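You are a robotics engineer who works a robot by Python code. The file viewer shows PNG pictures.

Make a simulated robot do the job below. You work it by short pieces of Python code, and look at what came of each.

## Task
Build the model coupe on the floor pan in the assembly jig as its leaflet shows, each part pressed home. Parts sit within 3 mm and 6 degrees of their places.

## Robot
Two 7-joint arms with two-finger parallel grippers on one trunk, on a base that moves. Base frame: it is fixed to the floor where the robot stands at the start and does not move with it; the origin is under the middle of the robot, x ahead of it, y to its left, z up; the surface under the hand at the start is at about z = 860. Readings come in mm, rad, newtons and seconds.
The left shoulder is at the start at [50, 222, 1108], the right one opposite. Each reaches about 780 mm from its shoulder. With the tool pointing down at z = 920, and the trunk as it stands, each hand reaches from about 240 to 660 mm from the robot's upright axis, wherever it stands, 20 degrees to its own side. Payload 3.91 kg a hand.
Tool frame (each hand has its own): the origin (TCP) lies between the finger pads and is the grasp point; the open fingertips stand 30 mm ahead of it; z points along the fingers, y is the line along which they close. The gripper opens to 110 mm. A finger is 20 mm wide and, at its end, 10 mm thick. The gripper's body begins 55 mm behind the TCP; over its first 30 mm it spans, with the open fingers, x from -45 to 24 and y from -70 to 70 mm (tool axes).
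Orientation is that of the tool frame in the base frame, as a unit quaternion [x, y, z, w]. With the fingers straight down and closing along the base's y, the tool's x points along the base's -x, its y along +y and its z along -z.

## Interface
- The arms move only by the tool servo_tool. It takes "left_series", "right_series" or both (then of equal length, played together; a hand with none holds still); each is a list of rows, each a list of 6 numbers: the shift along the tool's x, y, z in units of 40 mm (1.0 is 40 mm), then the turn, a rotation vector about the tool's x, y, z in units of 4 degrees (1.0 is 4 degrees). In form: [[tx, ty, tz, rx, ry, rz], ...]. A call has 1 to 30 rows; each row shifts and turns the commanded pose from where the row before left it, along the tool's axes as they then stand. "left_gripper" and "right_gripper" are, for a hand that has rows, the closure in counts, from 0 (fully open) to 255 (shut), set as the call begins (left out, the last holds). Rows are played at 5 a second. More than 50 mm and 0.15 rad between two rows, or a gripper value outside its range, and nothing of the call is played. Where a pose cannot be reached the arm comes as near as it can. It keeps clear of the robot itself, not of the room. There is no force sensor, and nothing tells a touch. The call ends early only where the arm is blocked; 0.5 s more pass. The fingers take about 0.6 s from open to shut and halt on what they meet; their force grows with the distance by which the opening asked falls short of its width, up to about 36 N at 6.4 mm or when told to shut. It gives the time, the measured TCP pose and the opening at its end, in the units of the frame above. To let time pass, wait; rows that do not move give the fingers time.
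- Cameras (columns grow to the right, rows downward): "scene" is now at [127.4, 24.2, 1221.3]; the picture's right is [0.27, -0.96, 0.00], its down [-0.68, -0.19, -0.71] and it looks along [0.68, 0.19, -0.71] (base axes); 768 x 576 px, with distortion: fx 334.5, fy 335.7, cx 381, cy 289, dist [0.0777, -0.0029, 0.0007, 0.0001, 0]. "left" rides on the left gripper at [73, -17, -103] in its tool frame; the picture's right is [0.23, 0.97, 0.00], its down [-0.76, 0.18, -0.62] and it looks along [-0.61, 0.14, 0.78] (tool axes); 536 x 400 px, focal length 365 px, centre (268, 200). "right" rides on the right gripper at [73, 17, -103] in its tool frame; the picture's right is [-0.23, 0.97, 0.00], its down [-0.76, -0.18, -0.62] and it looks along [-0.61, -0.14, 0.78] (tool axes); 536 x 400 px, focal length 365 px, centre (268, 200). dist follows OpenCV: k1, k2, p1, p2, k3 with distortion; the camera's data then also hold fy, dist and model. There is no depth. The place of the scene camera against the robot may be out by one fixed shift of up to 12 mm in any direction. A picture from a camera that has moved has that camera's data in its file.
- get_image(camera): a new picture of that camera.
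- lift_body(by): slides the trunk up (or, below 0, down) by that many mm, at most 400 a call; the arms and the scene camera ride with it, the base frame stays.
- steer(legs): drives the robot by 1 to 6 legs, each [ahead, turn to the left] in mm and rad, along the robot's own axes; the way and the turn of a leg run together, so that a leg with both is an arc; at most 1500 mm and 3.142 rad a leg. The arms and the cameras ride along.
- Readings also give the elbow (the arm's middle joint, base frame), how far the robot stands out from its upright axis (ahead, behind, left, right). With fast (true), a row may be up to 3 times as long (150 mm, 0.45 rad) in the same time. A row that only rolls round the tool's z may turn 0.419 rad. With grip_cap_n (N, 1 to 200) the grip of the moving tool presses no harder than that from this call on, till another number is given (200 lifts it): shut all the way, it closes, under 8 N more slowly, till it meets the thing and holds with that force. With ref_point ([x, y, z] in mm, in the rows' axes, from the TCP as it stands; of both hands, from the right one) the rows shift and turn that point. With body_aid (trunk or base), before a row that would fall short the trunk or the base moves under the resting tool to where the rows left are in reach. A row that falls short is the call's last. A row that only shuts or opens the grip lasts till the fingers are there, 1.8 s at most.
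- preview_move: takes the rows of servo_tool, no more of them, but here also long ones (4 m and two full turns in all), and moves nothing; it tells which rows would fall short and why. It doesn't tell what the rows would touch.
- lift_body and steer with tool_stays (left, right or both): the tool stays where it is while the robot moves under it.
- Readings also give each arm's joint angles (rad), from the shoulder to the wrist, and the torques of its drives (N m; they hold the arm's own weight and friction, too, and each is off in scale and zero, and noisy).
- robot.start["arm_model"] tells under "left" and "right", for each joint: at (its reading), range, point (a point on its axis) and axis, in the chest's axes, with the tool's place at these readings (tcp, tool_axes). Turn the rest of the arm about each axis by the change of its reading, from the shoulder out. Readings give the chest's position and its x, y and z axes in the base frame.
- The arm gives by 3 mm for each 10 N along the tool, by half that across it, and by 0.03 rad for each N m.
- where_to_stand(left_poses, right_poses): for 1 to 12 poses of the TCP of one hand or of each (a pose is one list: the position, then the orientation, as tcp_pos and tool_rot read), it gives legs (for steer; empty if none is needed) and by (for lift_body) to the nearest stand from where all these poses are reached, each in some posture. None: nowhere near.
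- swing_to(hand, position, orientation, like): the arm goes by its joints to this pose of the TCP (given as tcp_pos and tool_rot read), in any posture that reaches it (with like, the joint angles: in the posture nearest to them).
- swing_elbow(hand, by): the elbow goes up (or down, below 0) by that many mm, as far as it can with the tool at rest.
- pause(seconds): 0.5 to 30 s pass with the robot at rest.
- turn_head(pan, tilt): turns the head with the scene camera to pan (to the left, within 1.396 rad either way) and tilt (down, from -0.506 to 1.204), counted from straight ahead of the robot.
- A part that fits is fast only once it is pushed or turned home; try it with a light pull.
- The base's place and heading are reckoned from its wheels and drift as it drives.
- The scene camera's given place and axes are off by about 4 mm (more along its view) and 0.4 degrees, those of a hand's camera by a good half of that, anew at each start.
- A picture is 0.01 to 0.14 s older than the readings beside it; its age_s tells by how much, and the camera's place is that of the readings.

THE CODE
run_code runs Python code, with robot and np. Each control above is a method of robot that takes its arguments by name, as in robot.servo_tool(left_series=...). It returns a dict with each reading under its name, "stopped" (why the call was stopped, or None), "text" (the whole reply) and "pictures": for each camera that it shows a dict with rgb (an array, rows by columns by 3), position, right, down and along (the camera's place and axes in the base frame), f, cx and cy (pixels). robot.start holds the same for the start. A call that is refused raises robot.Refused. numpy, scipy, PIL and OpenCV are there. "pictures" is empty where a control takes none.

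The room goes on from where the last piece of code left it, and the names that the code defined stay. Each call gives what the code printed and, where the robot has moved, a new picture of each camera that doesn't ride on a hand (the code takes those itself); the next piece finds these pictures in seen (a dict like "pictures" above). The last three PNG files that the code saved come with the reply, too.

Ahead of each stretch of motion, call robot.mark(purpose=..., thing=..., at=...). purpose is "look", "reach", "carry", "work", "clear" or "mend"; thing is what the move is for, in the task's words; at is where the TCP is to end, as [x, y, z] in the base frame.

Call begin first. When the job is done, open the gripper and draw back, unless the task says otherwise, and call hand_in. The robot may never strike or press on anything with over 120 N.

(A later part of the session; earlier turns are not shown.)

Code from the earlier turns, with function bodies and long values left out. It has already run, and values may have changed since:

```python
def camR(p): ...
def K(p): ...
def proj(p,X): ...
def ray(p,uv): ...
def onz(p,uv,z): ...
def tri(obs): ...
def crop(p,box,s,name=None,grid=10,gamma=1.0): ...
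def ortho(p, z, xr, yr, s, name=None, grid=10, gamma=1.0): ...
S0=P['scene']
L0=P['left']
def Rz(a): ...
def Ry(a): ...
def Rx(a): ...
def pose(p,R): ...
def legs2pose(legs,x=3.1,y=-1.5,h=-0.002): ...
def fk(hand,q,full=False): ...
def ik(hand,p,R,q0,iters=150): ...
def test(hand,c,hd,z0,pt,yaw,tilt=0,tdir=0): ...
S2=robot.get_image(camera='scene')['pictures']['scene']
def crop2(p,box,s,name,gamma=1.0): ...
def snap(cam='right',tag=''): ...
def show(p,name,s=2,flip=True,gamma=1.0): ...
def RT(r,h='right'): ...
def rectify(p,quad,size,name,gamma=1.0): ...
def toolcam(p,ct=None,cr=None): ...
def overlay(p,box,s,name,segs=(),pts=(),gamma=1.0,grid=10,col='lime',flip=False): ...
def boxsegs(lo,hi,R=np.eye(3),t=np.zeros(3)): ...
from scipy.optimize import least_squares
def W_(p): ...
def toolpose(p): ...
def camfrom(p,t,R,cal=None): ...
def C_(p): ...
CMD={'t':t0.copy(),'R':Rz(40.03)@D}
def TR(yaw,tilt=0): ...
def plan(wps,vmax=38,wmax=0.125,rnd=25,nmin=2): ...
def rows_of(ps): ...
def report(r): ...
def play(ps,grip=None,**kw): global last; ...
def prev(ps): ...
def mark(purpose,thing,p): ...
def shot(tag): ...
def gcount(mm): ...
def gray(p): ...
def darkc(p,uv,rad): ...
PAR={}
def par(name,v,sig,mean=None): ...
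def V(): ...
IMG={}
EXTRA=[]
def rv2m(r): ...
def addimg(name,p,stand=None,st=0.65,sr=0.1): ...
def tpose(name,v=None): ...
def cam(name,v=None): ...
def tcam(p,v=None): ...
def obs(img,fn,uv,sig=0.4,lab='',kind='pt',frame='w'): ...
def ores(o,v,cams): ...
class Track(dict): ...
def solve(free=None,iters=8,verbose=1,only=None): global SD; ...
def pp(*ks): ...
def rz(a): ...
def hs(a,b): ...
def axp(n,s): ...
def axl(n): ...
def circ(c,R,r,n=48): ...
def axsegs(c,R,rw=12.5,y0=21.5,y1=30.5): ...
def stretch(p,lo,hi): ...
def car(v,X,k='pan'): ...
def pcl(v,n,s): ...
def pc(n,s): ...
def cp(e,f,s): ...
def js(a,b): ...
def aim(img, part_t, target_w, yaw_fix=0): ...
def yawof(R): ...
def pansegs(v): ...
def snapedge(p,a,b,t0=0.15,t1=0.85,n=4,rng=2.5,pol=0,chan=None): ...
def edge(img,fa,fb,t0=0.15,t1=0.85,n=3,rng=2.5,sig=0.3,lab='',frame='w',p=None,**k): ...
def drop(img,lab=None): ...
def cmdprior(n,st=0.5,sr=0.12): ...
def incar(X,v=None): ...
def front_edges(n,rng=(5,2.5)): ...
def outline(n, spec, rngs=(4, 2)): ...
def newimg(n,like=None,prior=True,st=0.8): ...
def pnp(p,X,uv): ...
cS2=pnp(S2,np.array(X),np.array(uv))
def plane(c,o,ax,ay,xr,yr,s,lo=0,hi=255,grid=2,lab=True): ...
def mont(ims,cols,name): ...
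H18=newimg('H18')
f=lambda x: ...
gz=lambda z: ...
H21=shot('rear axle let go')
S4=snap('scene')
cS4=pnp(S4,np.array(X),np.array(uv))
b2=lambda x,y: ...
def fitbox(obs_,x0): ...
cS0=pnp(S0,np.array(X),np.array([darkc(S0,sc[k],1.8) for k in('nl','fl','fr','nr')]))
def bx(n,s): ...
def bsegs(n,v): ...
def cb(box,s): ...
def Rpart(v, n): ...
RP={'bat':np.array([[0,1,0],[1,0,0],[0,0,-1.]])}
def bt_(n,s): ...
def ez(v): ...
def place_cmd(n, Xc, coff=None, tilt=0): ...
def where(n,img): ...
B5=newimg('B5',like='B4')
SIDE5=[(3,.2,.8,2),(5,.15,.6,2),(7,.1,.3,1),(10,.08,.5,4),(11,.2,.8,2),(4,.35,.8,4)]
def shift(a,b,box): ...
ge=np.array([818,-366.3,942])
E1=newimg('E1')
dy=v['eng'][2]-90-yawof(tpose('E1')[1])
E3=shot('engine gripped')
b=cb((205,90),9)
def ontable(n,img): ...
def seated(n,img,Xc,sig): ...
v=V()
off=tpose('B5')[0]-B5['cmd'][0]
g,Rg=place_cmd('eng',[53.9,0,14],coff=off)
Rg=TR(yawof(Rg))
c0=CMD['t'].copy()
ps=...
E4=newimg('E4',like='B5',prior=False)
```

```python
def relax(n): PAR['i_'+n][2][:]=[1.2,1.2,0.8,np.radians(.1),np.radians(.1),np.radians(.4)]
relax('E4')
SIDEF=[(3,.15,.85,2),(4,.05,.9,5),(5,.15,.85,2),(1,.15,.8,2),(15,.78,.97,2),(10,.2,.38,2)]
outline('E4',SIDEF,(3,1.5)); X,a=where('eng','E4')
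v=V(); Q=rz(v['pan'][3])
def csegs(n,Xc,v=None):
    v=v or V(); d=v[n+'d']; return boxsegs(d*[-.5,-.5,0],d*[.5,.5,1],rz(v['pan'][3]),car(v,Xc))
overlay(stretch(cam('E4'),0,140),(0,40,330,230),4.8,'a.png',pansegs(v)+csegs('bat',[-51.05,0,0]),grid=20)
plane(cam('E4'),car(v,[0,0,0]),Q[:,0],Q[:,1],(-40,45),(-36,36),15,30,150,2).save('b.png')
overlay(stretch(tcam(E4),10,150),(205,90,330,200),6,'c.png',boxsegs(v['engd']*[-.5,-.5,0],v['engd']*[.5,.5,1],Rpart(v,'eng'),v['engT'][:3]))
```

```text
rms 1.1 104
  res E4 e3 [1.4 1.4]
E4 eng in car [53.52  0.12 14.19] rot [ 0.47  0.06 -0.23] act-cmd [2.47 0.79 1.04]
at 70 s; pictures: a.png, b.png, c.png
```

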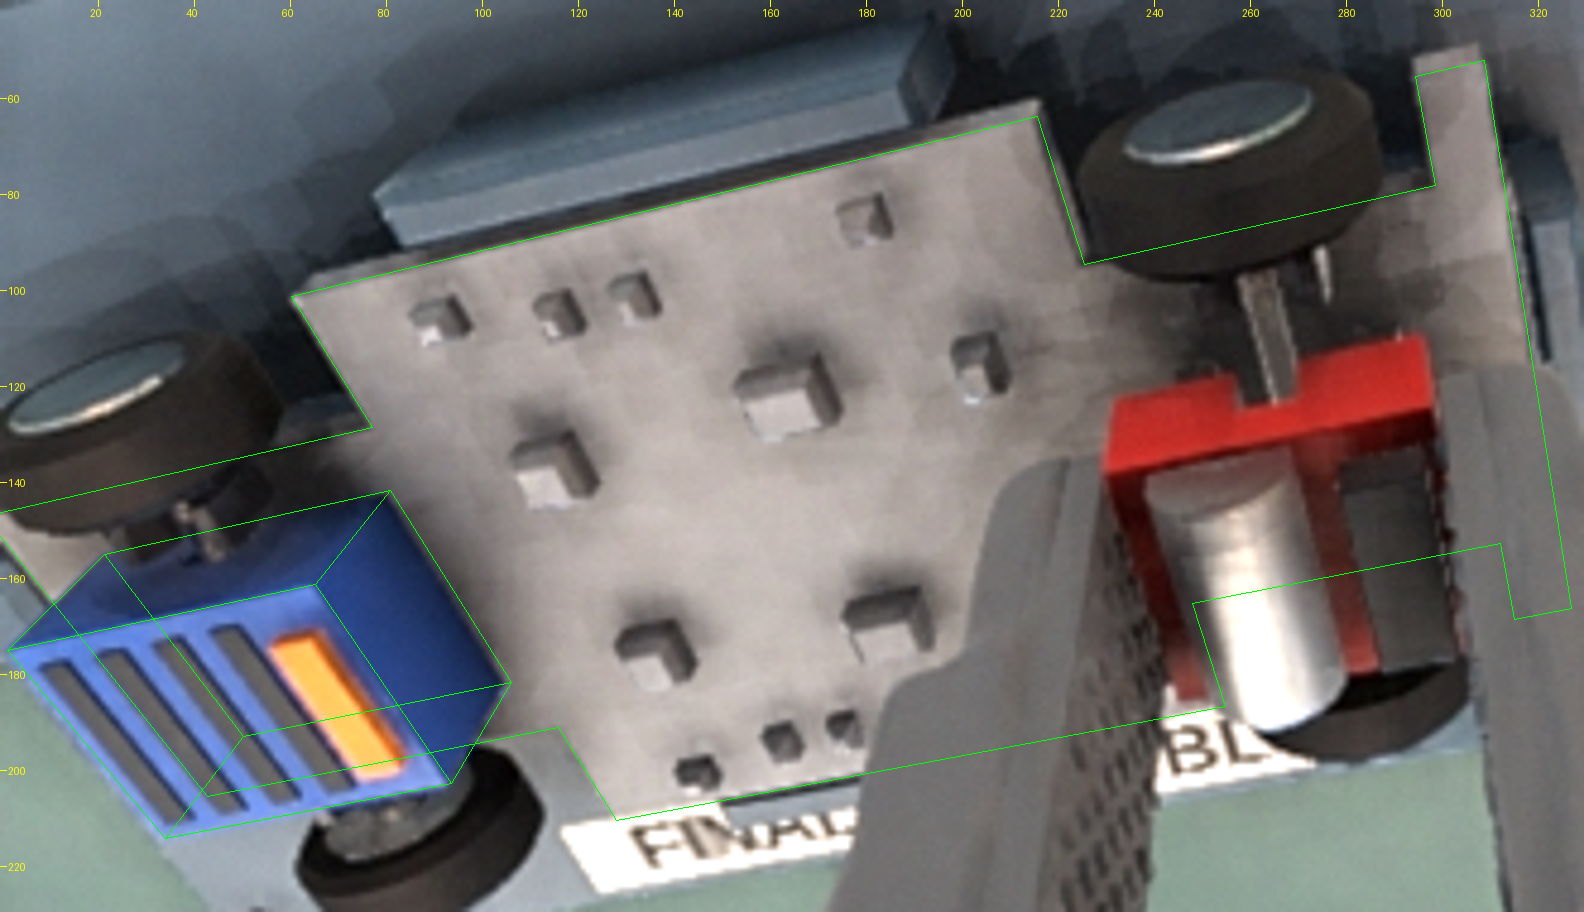

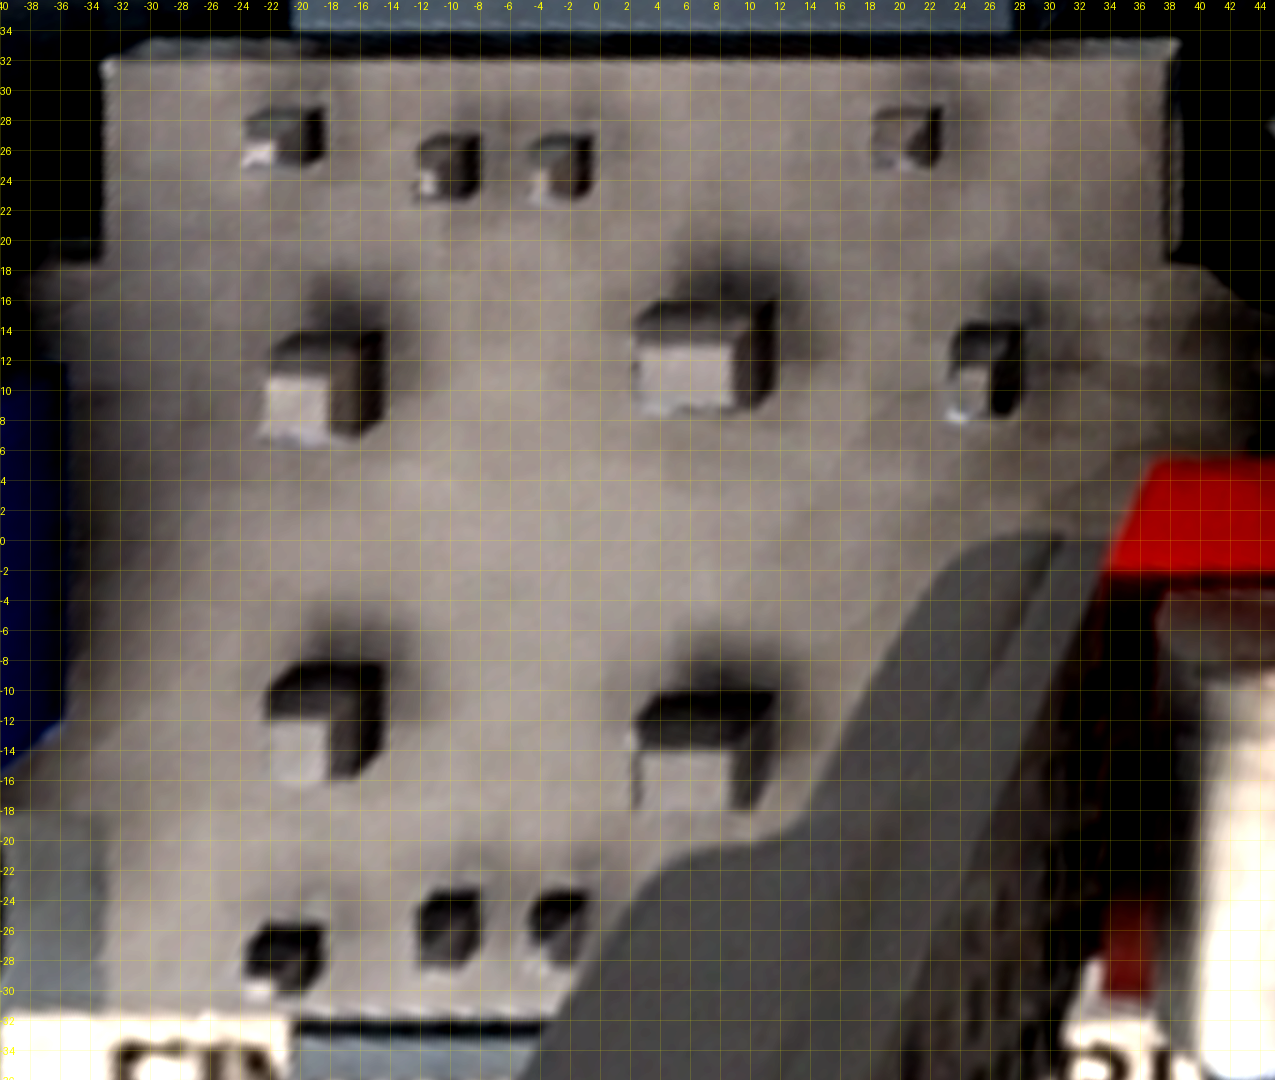

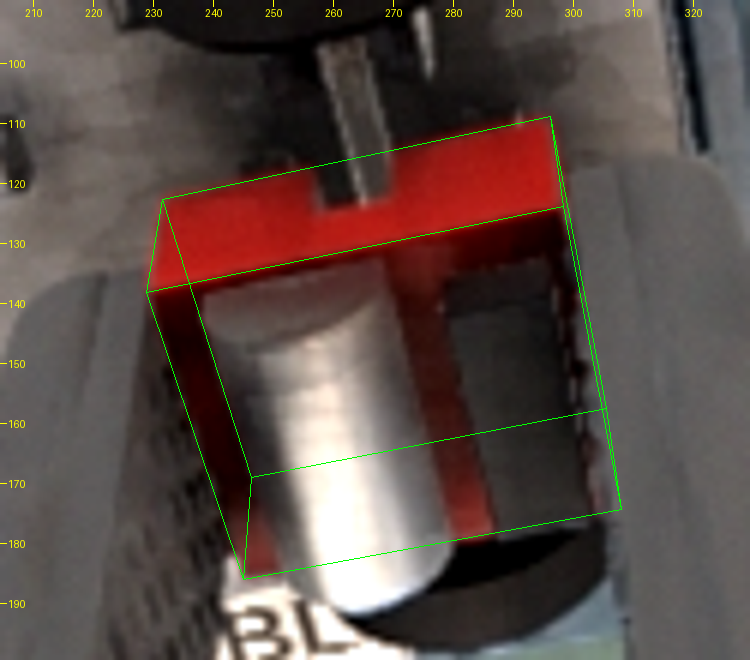

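```python
g,Rg=aim('E4',v['engT'][:3],car(v,[53.95,0,0]),-a[2]*0.5); print(g)
mark('work','engine: press home',g)
play([(g+[0,0,d],Rg) for d in(10.5,7,4.5,2.5,0.5,-2,-5,-8)])
E5=newimg('E5',prior=False); relax('E5'); PAR['i_E5'][0][:3]=tpose('E4')[0]+[-0.1,-0.4,-14]-IMG['E5']['t']
SIDEF=SIDEF[1:]
outline('E5',SIDEF,(5,1.5)); X,a=where('eng','E5')
overlay(stretch(cam('E5'),0,140),(0,40,340,240),4.6,'a.png',pansegs(v)+csegs('eng',[53.95,0,0]),grid=20)
```

```text
[522.86400054 -82.14942478 914.0827957 ]
cmd [522.86 -82.15 906.08] meas-cmd [ 3.11  1.65 11.12] rot err deg [ 0.2  -0.16  0.06] gap 26.3 stopped None clock 72.2
  q [1.401, 1.368, -1.405, 2.492, -1.593, 1.595, 1.82] tau [-0.49, 0.02, -0.54, 1.62, -0.55, -0.63, -0.18] elbow [ 578. -366. 1100.] chest z 1109.3
rms 0.87 102
E5 eng in car [54.23  0.4   0.84] rot [ 0.5  -0.04 -0.23] act-cmd [2.86 0.57 9.88]
at 72 s; pictures: scene, a.png
```

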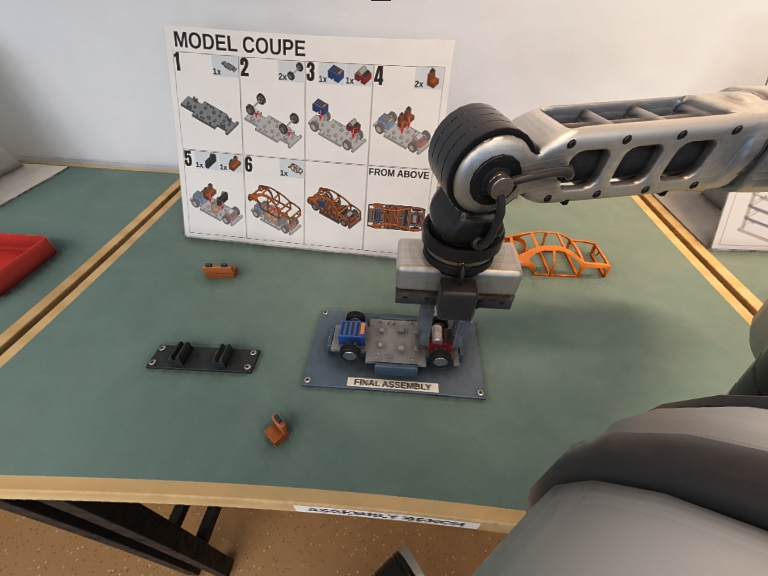

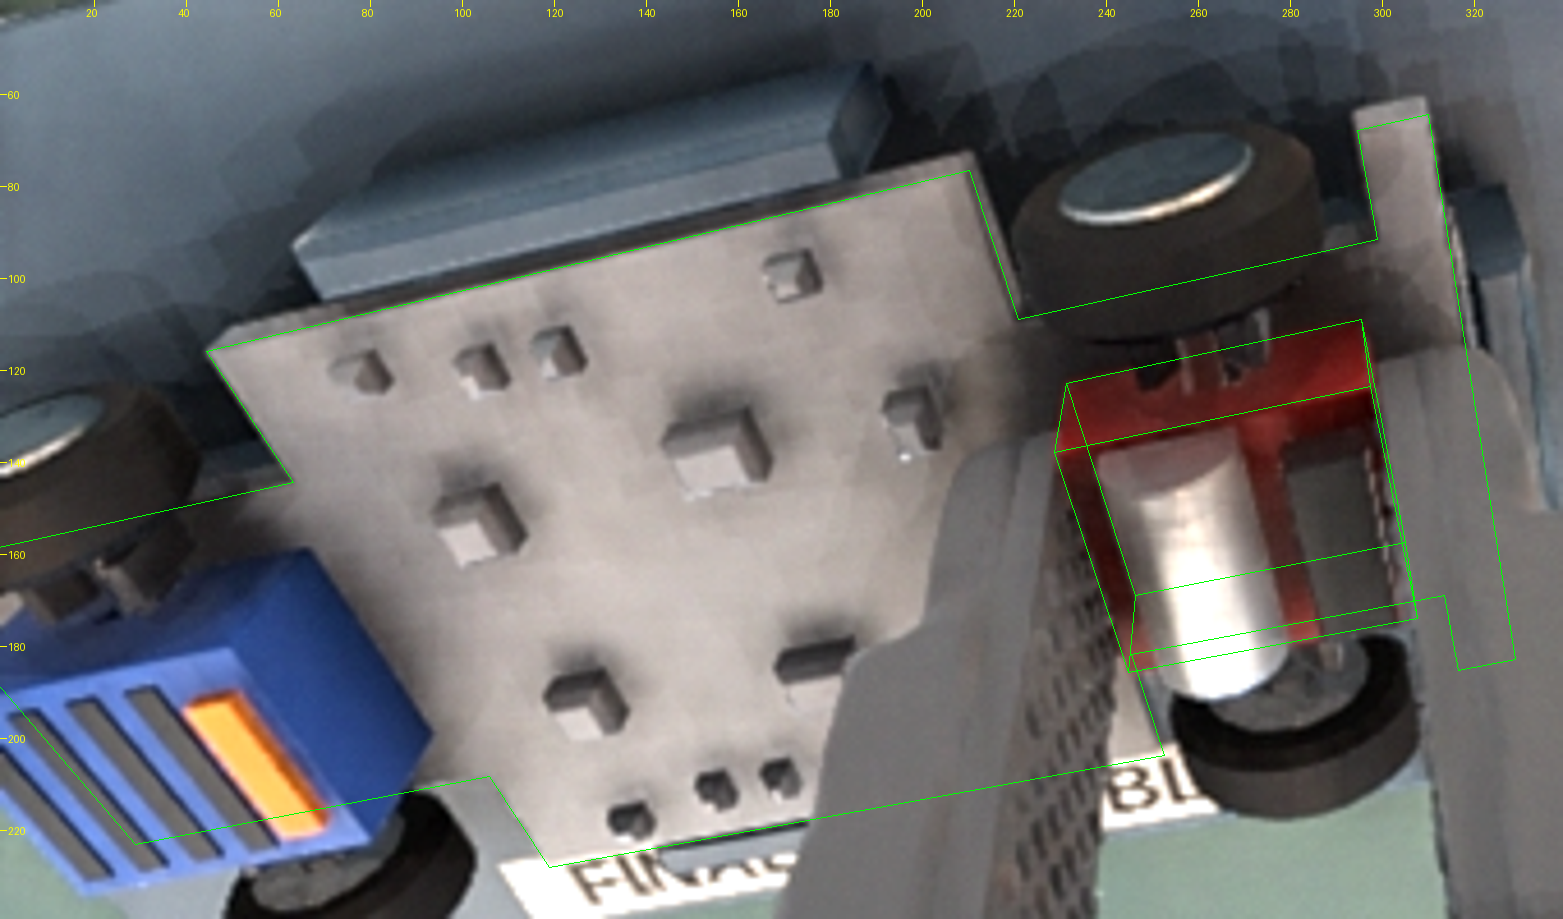

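```python
mark('work','engine: light pull',g+[0,0,1])
play([(g+[0,0,d],Rg) for d in(-4,-0.5,1.5,2.6)])
E6=shot('engine pull')
print('peg',shift(E5,E6,(138,122,172,152)),'peg2',shift(E5,E6,(186,118,208,142)),'eng',shift(E5,E6,(240,128,296,178)),'jigwall',shift(E5,E6,(170,48,200,74)),'screw',shift(E5,E6,(360,175,395,210)))
mont([crop(stretch(p,10,150),(100,30,420,230),3.5) for p in(E5,E6)],1,'b.png')
b=cb((335,150),12)
def seatfit(obs_,x0):
    def f(x): return np.concatenate([proj(c,np.array([x[0],x[1],V()['zt'][0]])+rz(x[2])@[s[0]*x[3]/2,s[1]*x[4]/2,s[2]*x[5]])[0]-uv for c,s,uv in obs_]+[[(x[3]-16)/1]])
    s=least_squares(f,x0); print(s.x.round(1),s.fun.round(1)); return s.x
c=cam('B1')
sb=seatfit([(c,(-1,1,0),b(371,118)),(c,(-1,-1,0),b(181,374)),(c,(-1,1,1),b(415,228)),(c,(-1,-1,1),b(218,488))],[924,-250,4,16,17.5,8.5])
```

```text
cmd [522.86 -82.15 916.68] meas-cmd [2.07 1.2  1.12] rot err deg [-0.02 -0.11  0.06] gap 26.3 stopped None clock 73.2
  q [1.405, 1.365, -1.4, 2.494, -1.583, 1.604, 1.826] tau [4.44, 0.85, 6.69, 1.91, -0.3, -0.19, -0.25] elbow [ 577. -365. 1100.] chest z 1107.8
peg [-0.28  0.64] peg2 [-0.09  0.43] eng [0.04 0.02] jigwall [-0.39 -0.2 ] screw [-0.64 -1.41]
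[ 925.7 -250.9    6.2   16.    17.5   10. ] [ 0.1 -0.   0.1 -0.  -0.   0.  -0.1  0.   0. ]
at 73 s; pictures: scene, b.png
```

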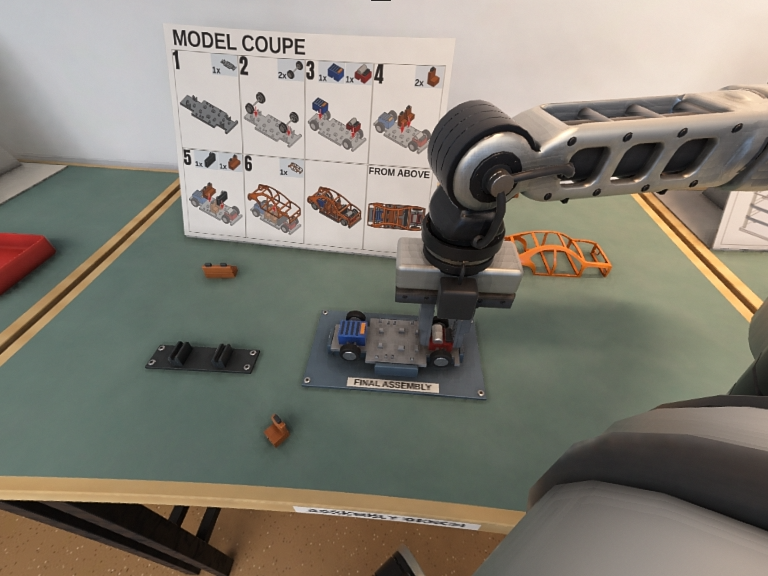

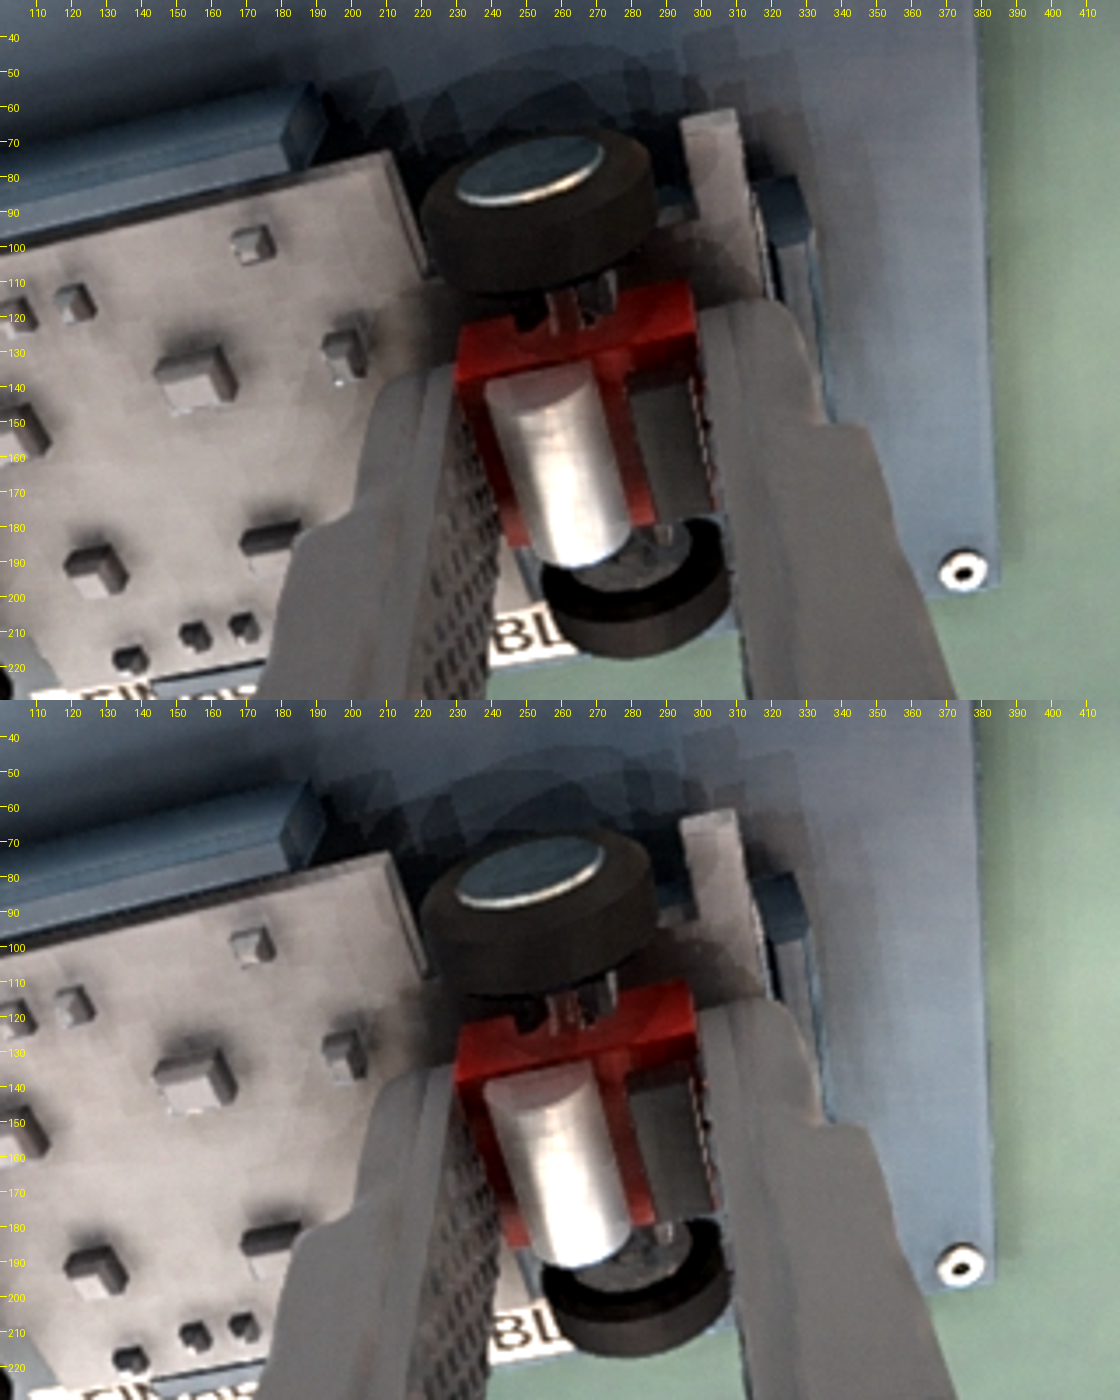

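```python
mark('clear','engine',g+[0,0,40])
play([(g+[0,0,d],Rg) for d in(1,0.3)])
play([(CMD['t'],Rg)],grip=gcount(32))
E7=shot('engine let go')
Rs=TR(6.2,15)
gs=np.array([925.7,-250.9,859.8])+rz(6.2)@[-7.0,0,34.3]-np.array([1.6,0.7,0.2])
gh=gs-45*Rs[:,2]; print(gs,gh)
c0=CMD['t'].copy()
ps=plan([((c0[0],c0[1],955),Rg),((590,-165,968),TR(-135)),((720,-240,972),TR(-65,3)),((890,-252,962),TR(4,14)),(gh,Rs)],rnd=22,wmax=0.142)
r=prev(ps)
for p_,R_ in ps: print(p_.round(),round(yawof(R_)),end=' | ')
```

```text
cmd [522.86 -82.15 914.38] meas-cmd [2.03 1.11 2.92] rot err deg [-0.02 -0.11  0.06] gap 26.3 stopped None clock 73.8
  q [1.403, 1.365, -1.401, 2.494, -1.587, 1.602, 1.826] tau [3.12, 0.27, 5.65, 1.38, -0.28, -0.25, -0.26] elbow [ 577. -365. 1100.] chest z 1108.1
cmd [522.86 -82.15 914.38] meas-cmd [1.3  0.11 1.82] rot err deg [-0.02 -0.11  0.06] gap 32.5 stopped None clock 74.4
  q [1.4, 1.365, -1.401, 2.492, -1.588, 1.602, 1.826] tau [3.3, 1.1, 5.82, 1.88, -0.23, -0.21, -0.23] elbow [ 579. -364. 1097.] chest z 1108.0
[ 917.14094325 -252.35599549  893.9       ] [ 905.56220911 -253.61384855  937.36666218]
27 rows: every row is in reach
[523. -82. 926.] -180 | [525. -85. 952.] -179 | [536. -98. 958.] -171 | [ 548. -113.  960.] -163 | [ 559. -127.  962.] -155 | [ 571. -142.  964.] -148 | [ 583. -156.  967.] -140 | [ 596. -168.  968.] -132 | [ 610. -177.  969.] -124 | [ 625. -185.  969.] -116 | [ 640. -194.  970.] -108 | [ 654. -202.  970.] -100 | [ 669. -210.  970.] -93 | [ 683. -219.  971.] -85 | [ 698. -227.  971.] -77 | [ 712. -236.  972.] -69 | [ 729. -241.  971.] -61 | [ 748. -242.  970.] -53 | [ 768. -243.  969.] -46 | [ 787. -245.  968.] -38 | [ 806. -246.  967.] -30 | [ 825. -247.  966.] -22 | [ 844. -249.  965.] -15 | [ 863. -250.  964.] -7 | [ 882. -251.  962.]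 1 | [ 899. -253.  947.] 5 | [ 906. -254.  937.] 6 |
at 74 s; pictures: scene
```

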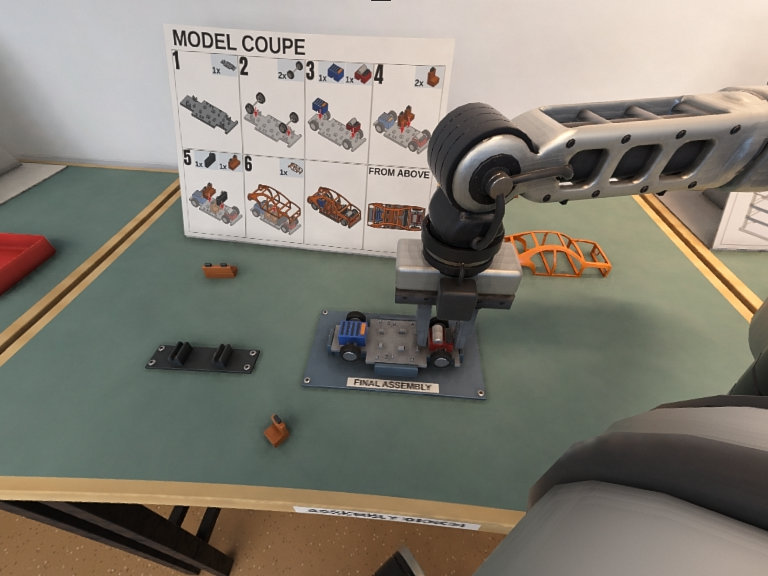

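```python
mark('reach','seat',gs)
play(ps)
F1=newimg('F1')
show(F1,'r.png',2.4,gamma=0.8)
par('sB',[925.7,-250.9,6.2],10); par('sBd',[16,17.5,10],2)
overlay(cam('F1'),(230,70,305,155),12,'a.png',bsegs('sB',V()),gamma=0.8)
```

```text
cmd [ 905.56 -253.61  937.37] meas-cmd [1.07 1.72 2.13] rot err deg [-0.19 -0.01 -0.03] gap 32.5 stopped None clock 80.2
  q [1.461, 1.312, -1.358, 1.019, -1.73, 1.398, -2.843] tau [6.14, 1.18, 7.63, 2.09, -0.26, -0.35, -0.2] elbow [ 588. -352. 1101.] chest z 1107.6
at 80 s; pictures: scene, r.png, a.png
```

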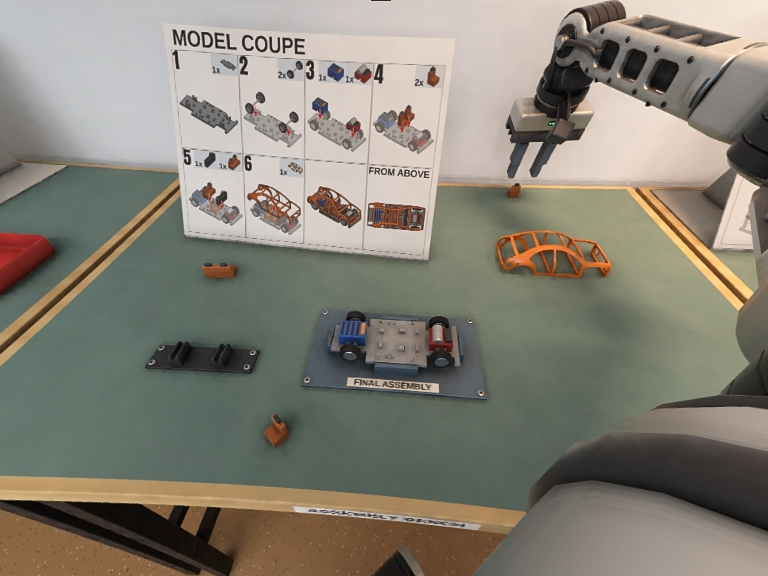

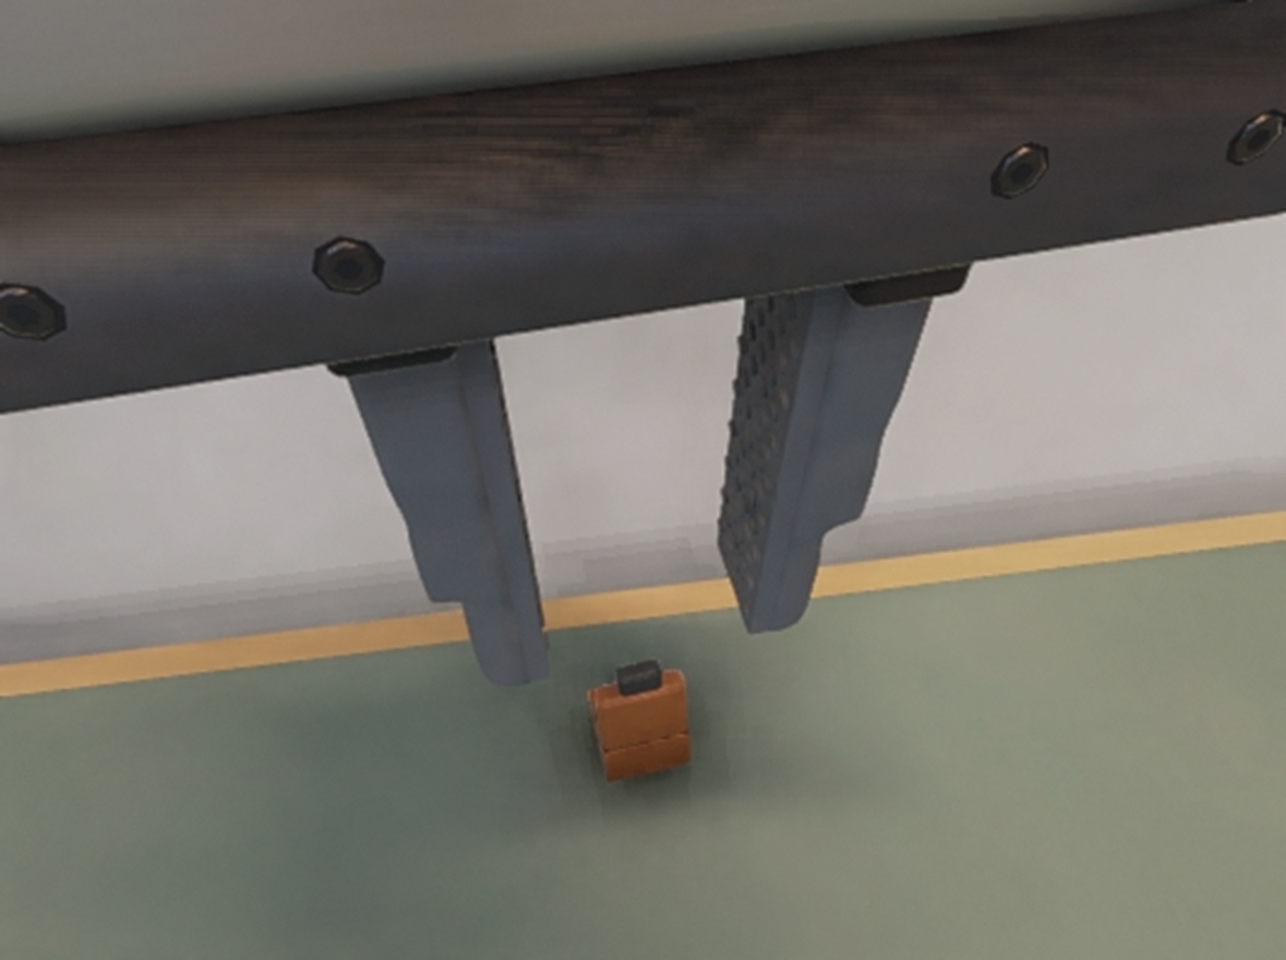

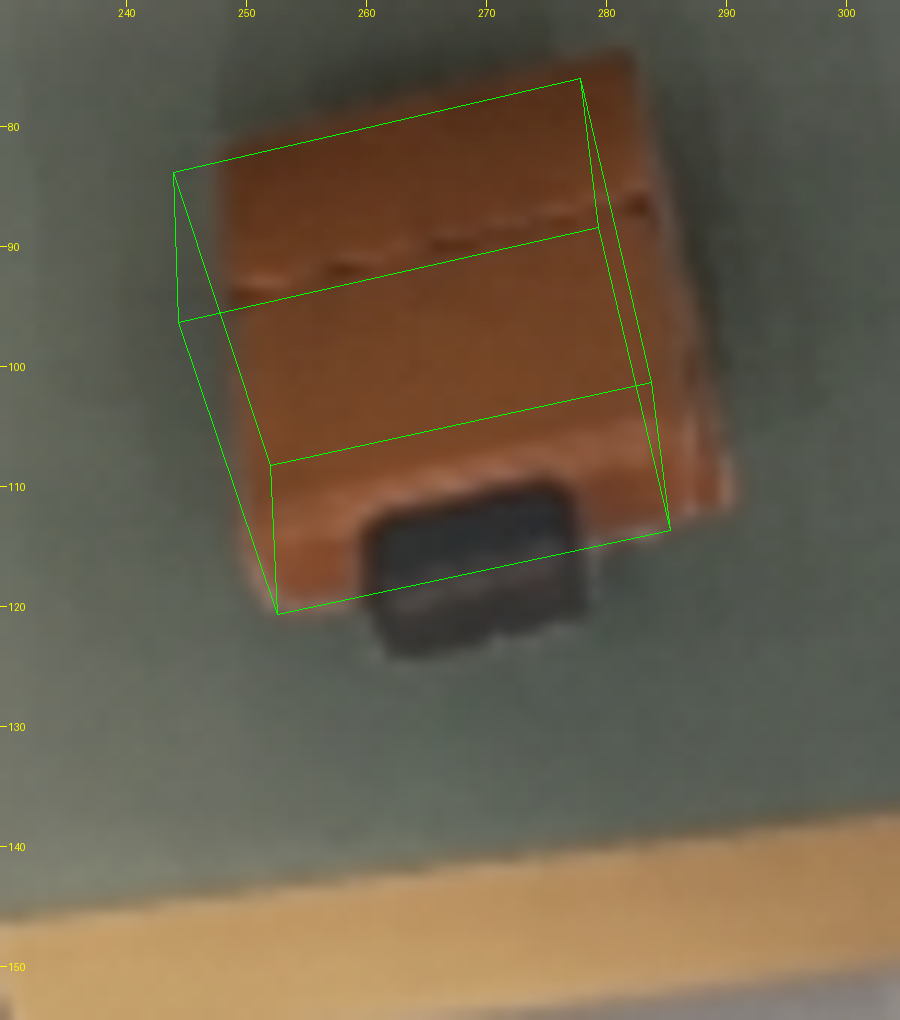

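```python
S5=snap('scene')
mont([crop(H18,(470,150,536,220),10,gamma=0.8),crop(H21,(470,165,536,235),10,gamma=0.8),crop(S2,(150,515,216,576),10,gamma=0.8),crop(S5,(245,400,311,460),10,gamma=0.8)],2,'a.png')
mont([crop(S0,(245,310,290,352),14,gamma=0.8),crop(L0,(230,8,275,52),14,gamma=0.8),crop(E5,(25,275,85,320),10,gamma=0.8),crop(E4,(55,270,115,315),10,gamma=0.8)],2,'b.png')
```

```text
at 80 s; pictures: a.png, b.png
```

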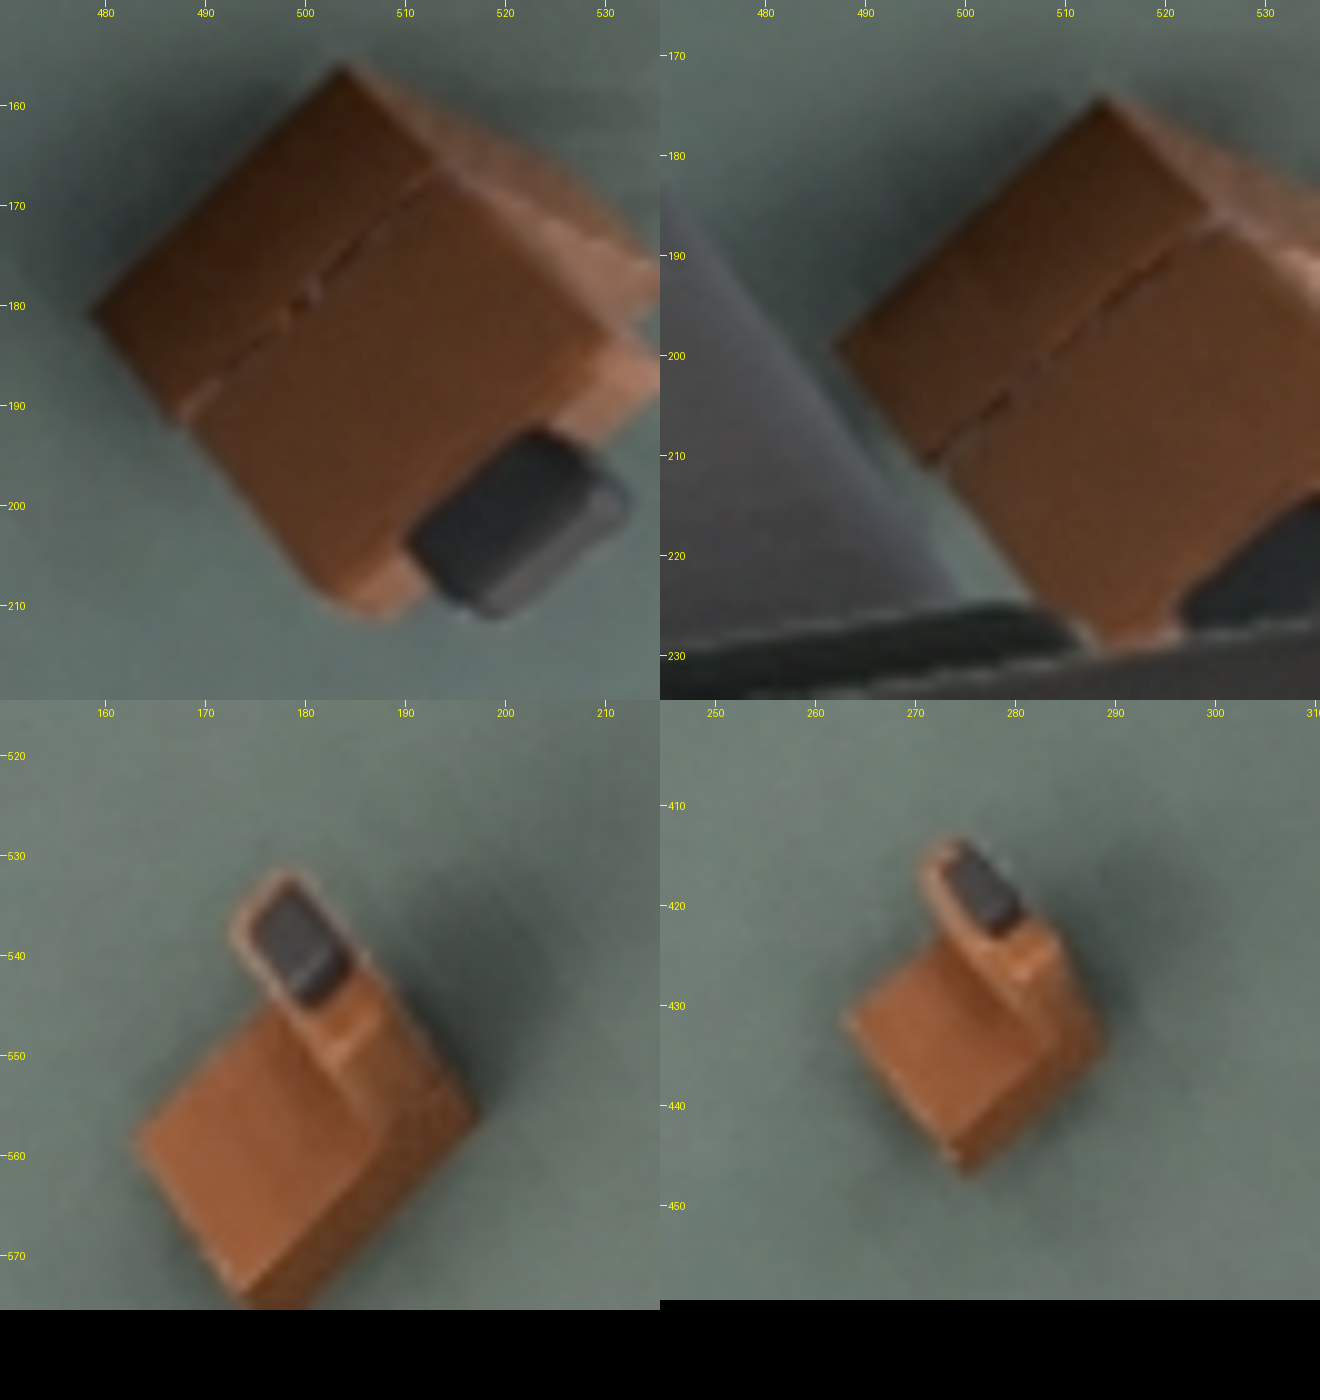

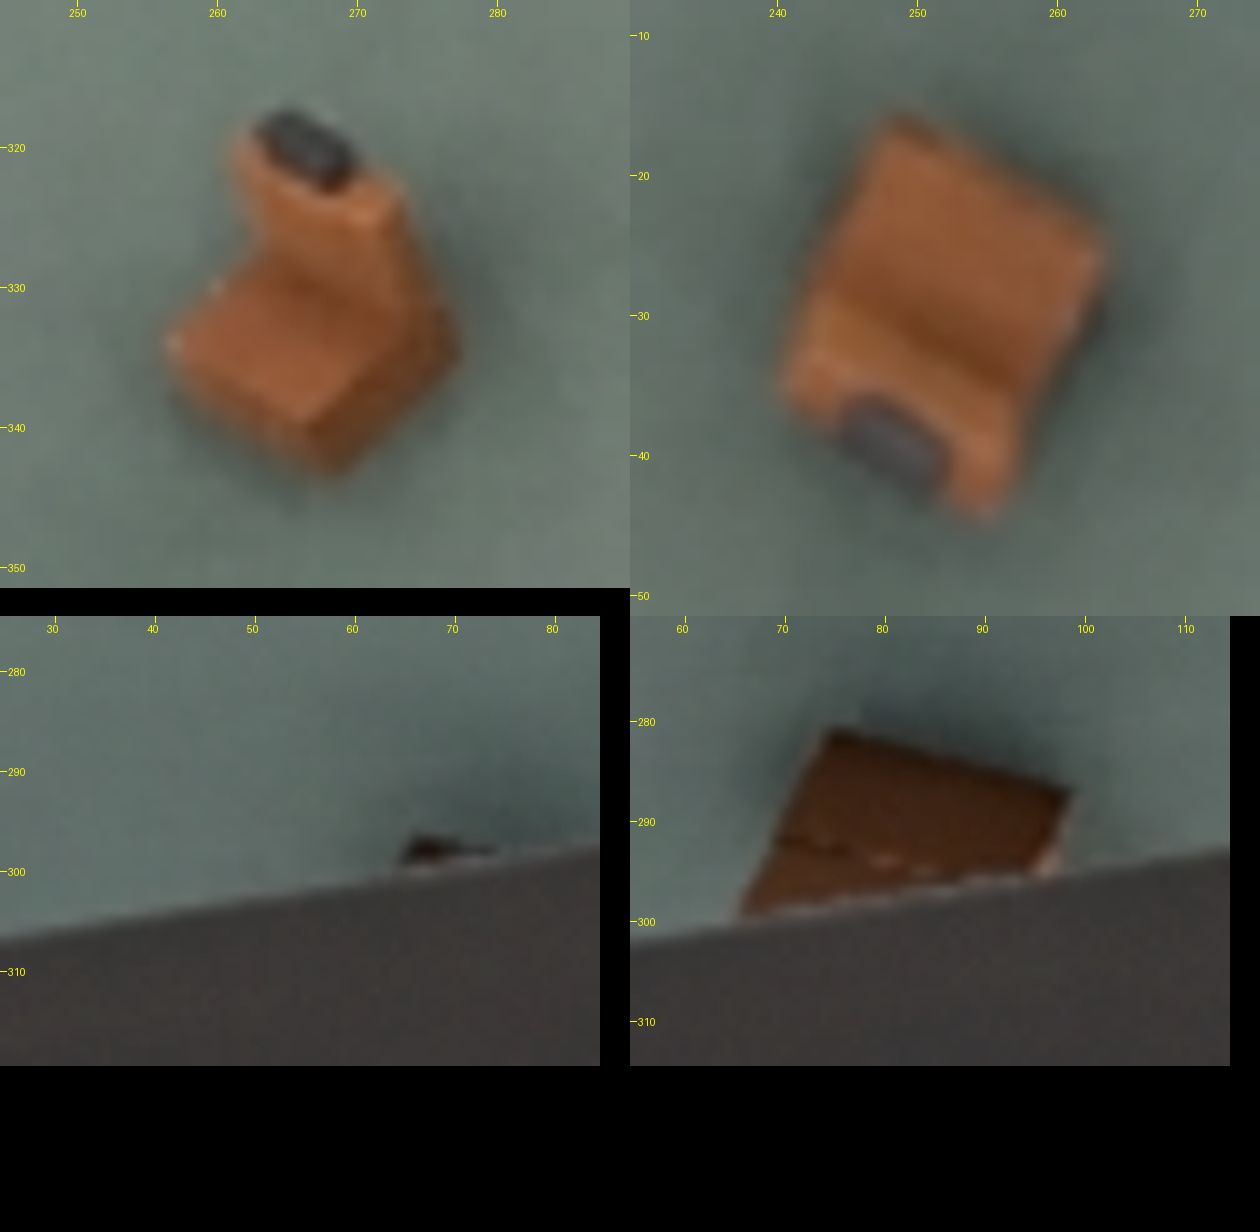

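```python
drop('E4'); drop('E5')
par('sA',[410,87,140],15); PAR['sBd'][0][:]=[20,17.5,10]; PAR['sBd'][1][:]=[20,17.5,10]
def sx(n,s): return lambda v: np.array([v[n][0],v[n][1],v['zt'][0]])+rz(v[n][2])@(np.array(s)*v['sBd']*[.5,.5,1])
b=cb((470,150),10)
for s_,xy in [((-1,1,0),(345,63)),((-1,-1,0),(87,315)),((-1,1,1),(440,160)),((-1,-1,1),(175,425))]: obs('H18',sx('sA',s_),b(*xy),0.5,'sA')
obs('H18',lambda v:[sx('sA',(-1,1,0))(v),sx('sA',(1,1,0))(v)],b(555,160),0.5,'sA','ln')
b=cb((335,150),12)
for s_,xy in [((-1,1,0),(371,118)),((-1,-1,0),(181,374)),((-1,1,1),(415,228)),((-1,-1,1),(218,488))]: obs('B1',sx('sB',s_),b(*xy),0.5,'sB')
b=cb((230,70),12)
for s_,xy in [((-1,-1,0),(218,150)),((-1,1,0),(633,45)),((-1,-1,1),(226,296)),((-1,1,1),(651,200)),((1,1,1),(737,510))]: obs('F1',sx('sB',s_),b(*xy),0.4,'sB')
v=V()
X=[js(-1,-1)(v),js(-1,1)(v),js(1,1)(v),js(1,-1)(v)]+[hs(a,b_)(v) for a,b_ in[(-1,-1),(1,-1),(-1,1),(1,1)]]
def scenefit(S):
    c=W_(S); c['position']=c['position']+(cS4['position']-W_(S4)['position']); c['right'],c['down'],c['along']=camR(cS4)@camR(W_(S4)).T@camR(c) if 0 else camR(cS4)
    uv=[darkc(S,u,2.0) for u in proj(c,X)]; return pnp(S,np.array(X),np.array(uv))
cS5=scenefit(S5)
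cL0=pnp(L0,np.array([js(-1,-1)(v),js(-1,1)(v),js(1,1)(v)]+[hs(a,b_)(v) for a,b_ in[(-1,-1),(1,-1),(-1,1),(1,1)]]),np.array([darkc(L0,u,2.2) for u in [(247.7,86.2),(261.7,161.3),(121.2,178.3),(313.2,87.3),(314,103),(412,73),(410.3,90)]]))
def extobs(name,c,items,sig=0.4):
    par('o_'+name,[0,0],1.0)
    EXTRA.append(lambda v:np.concatenate([proj(c,f(v))[0]+v['o_'+name]-uv for f,uv in items])/sig)
b=cb((150,515),10); extobs('S2A',cS2,[(sx('sA',(1,-1,1)),b(133,440)),(sx('sA',(1,1,1)),b(240,598)),(sx('sA',(-1,1,0)),b(484,417))])
b=cb((245,400),10); extobs('S5A',cS5,[(sx('sA',(1,-1,1)),b(183,320)),(sx('sA',(1,1,1)),b(288,440)),(sx('sA',(1,1,0)),b(305,478)),(sx('sA',(-1,1,0)),b(450,345))])
solve(); pp('sA','sB','sBd','zt','o_S2A','o_S5A','i_F1','pan','dt')
v=V()
def seatsegs(n,v,tb=5,hb=22):
    d=v['sBd']; R=rz(v[n][2]); t=np.array([v[n][0],v[n][1],v['zt'][0]])
    return boxsegs(d*[-.5,-.5,0],d*[.5,.5,1],R,t)+boxsegs([-d[0]/2,-d[1]/2,d[2]],[-d[0]/2+tb,d[1]/2,hb],R,t)
sA_=seatsegs('sA',v); sB_=seatsegs('sB',v)
mont([overlay(cam('H18'),(470,150,536,220),8,None,sA_,gamma=0.8),overlay(cS2,(150,515,216,576),8,None,sA_,gamma=0.8),overlay(cL0,(230,8,275,52),12,None,sA_,gamma=0.8),overlay(cS0,(245,310,290,352),12,None,sA_,gamma=0.8),overlay(cam('B1'),(335,150,400,220),8,None,sB_,gamma=0.8),overlay(cam('F1'),(235,65,301,135),8,None,sB_,gamma=0.8)],3,'a.png')
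```

```text
pnp [ 6.2 -2.4 -6.2] [ 0.19 -0.43 -0.23] [-0.1 -0.3  0.  -0.1  0.2  0.2 -0.1 -0.   0.   0.1  0.1  0.   0.1  0.
 -0.1  0.1]
pnp [ 3.3  1.3 -1.9] [-0.05  0.17  0.19] [ 0.1  0.2  0.1 -0.  -0.1 -0.1 -0.1  0.  -0.  -0.1 -0.   0.   0.1 -0.1]
rms 0.67 496
  res H18 e10 [-0.2 -0.2  1.3]
  res B5 e10 [-1.2 -0.  -0.  -0. ]
sA [412.32  87.37 142.29] +- [0.33 0.39 0.49]
sB [ 925.72 -250.3     7.43] +- [0.45 0.39 0.5 ]
sBd [16.86 17.74  9.81] +- [0.19 0.13 0.19]
zt [859.66] +- [0.64]
o_S2A [0.37 0.39] +- [0.58 0.61]
o_S5A [-0.61 -1.07] +- [0.44 0.44]
i_F1 [ 0.26 -1.8   0.4   0.05 -0.02  0.04] +- [0.38 0.35 0.41 0.08 0.08 0.08]
pan [524.97 -27.5  881.21 -90.2 ] +- [0.24 0.25 0.7  0.09]
dt [ 2.82 -0.09  1.14] +- [0.27 0.31 0.69]
at 80 s; pictures: a.png
```

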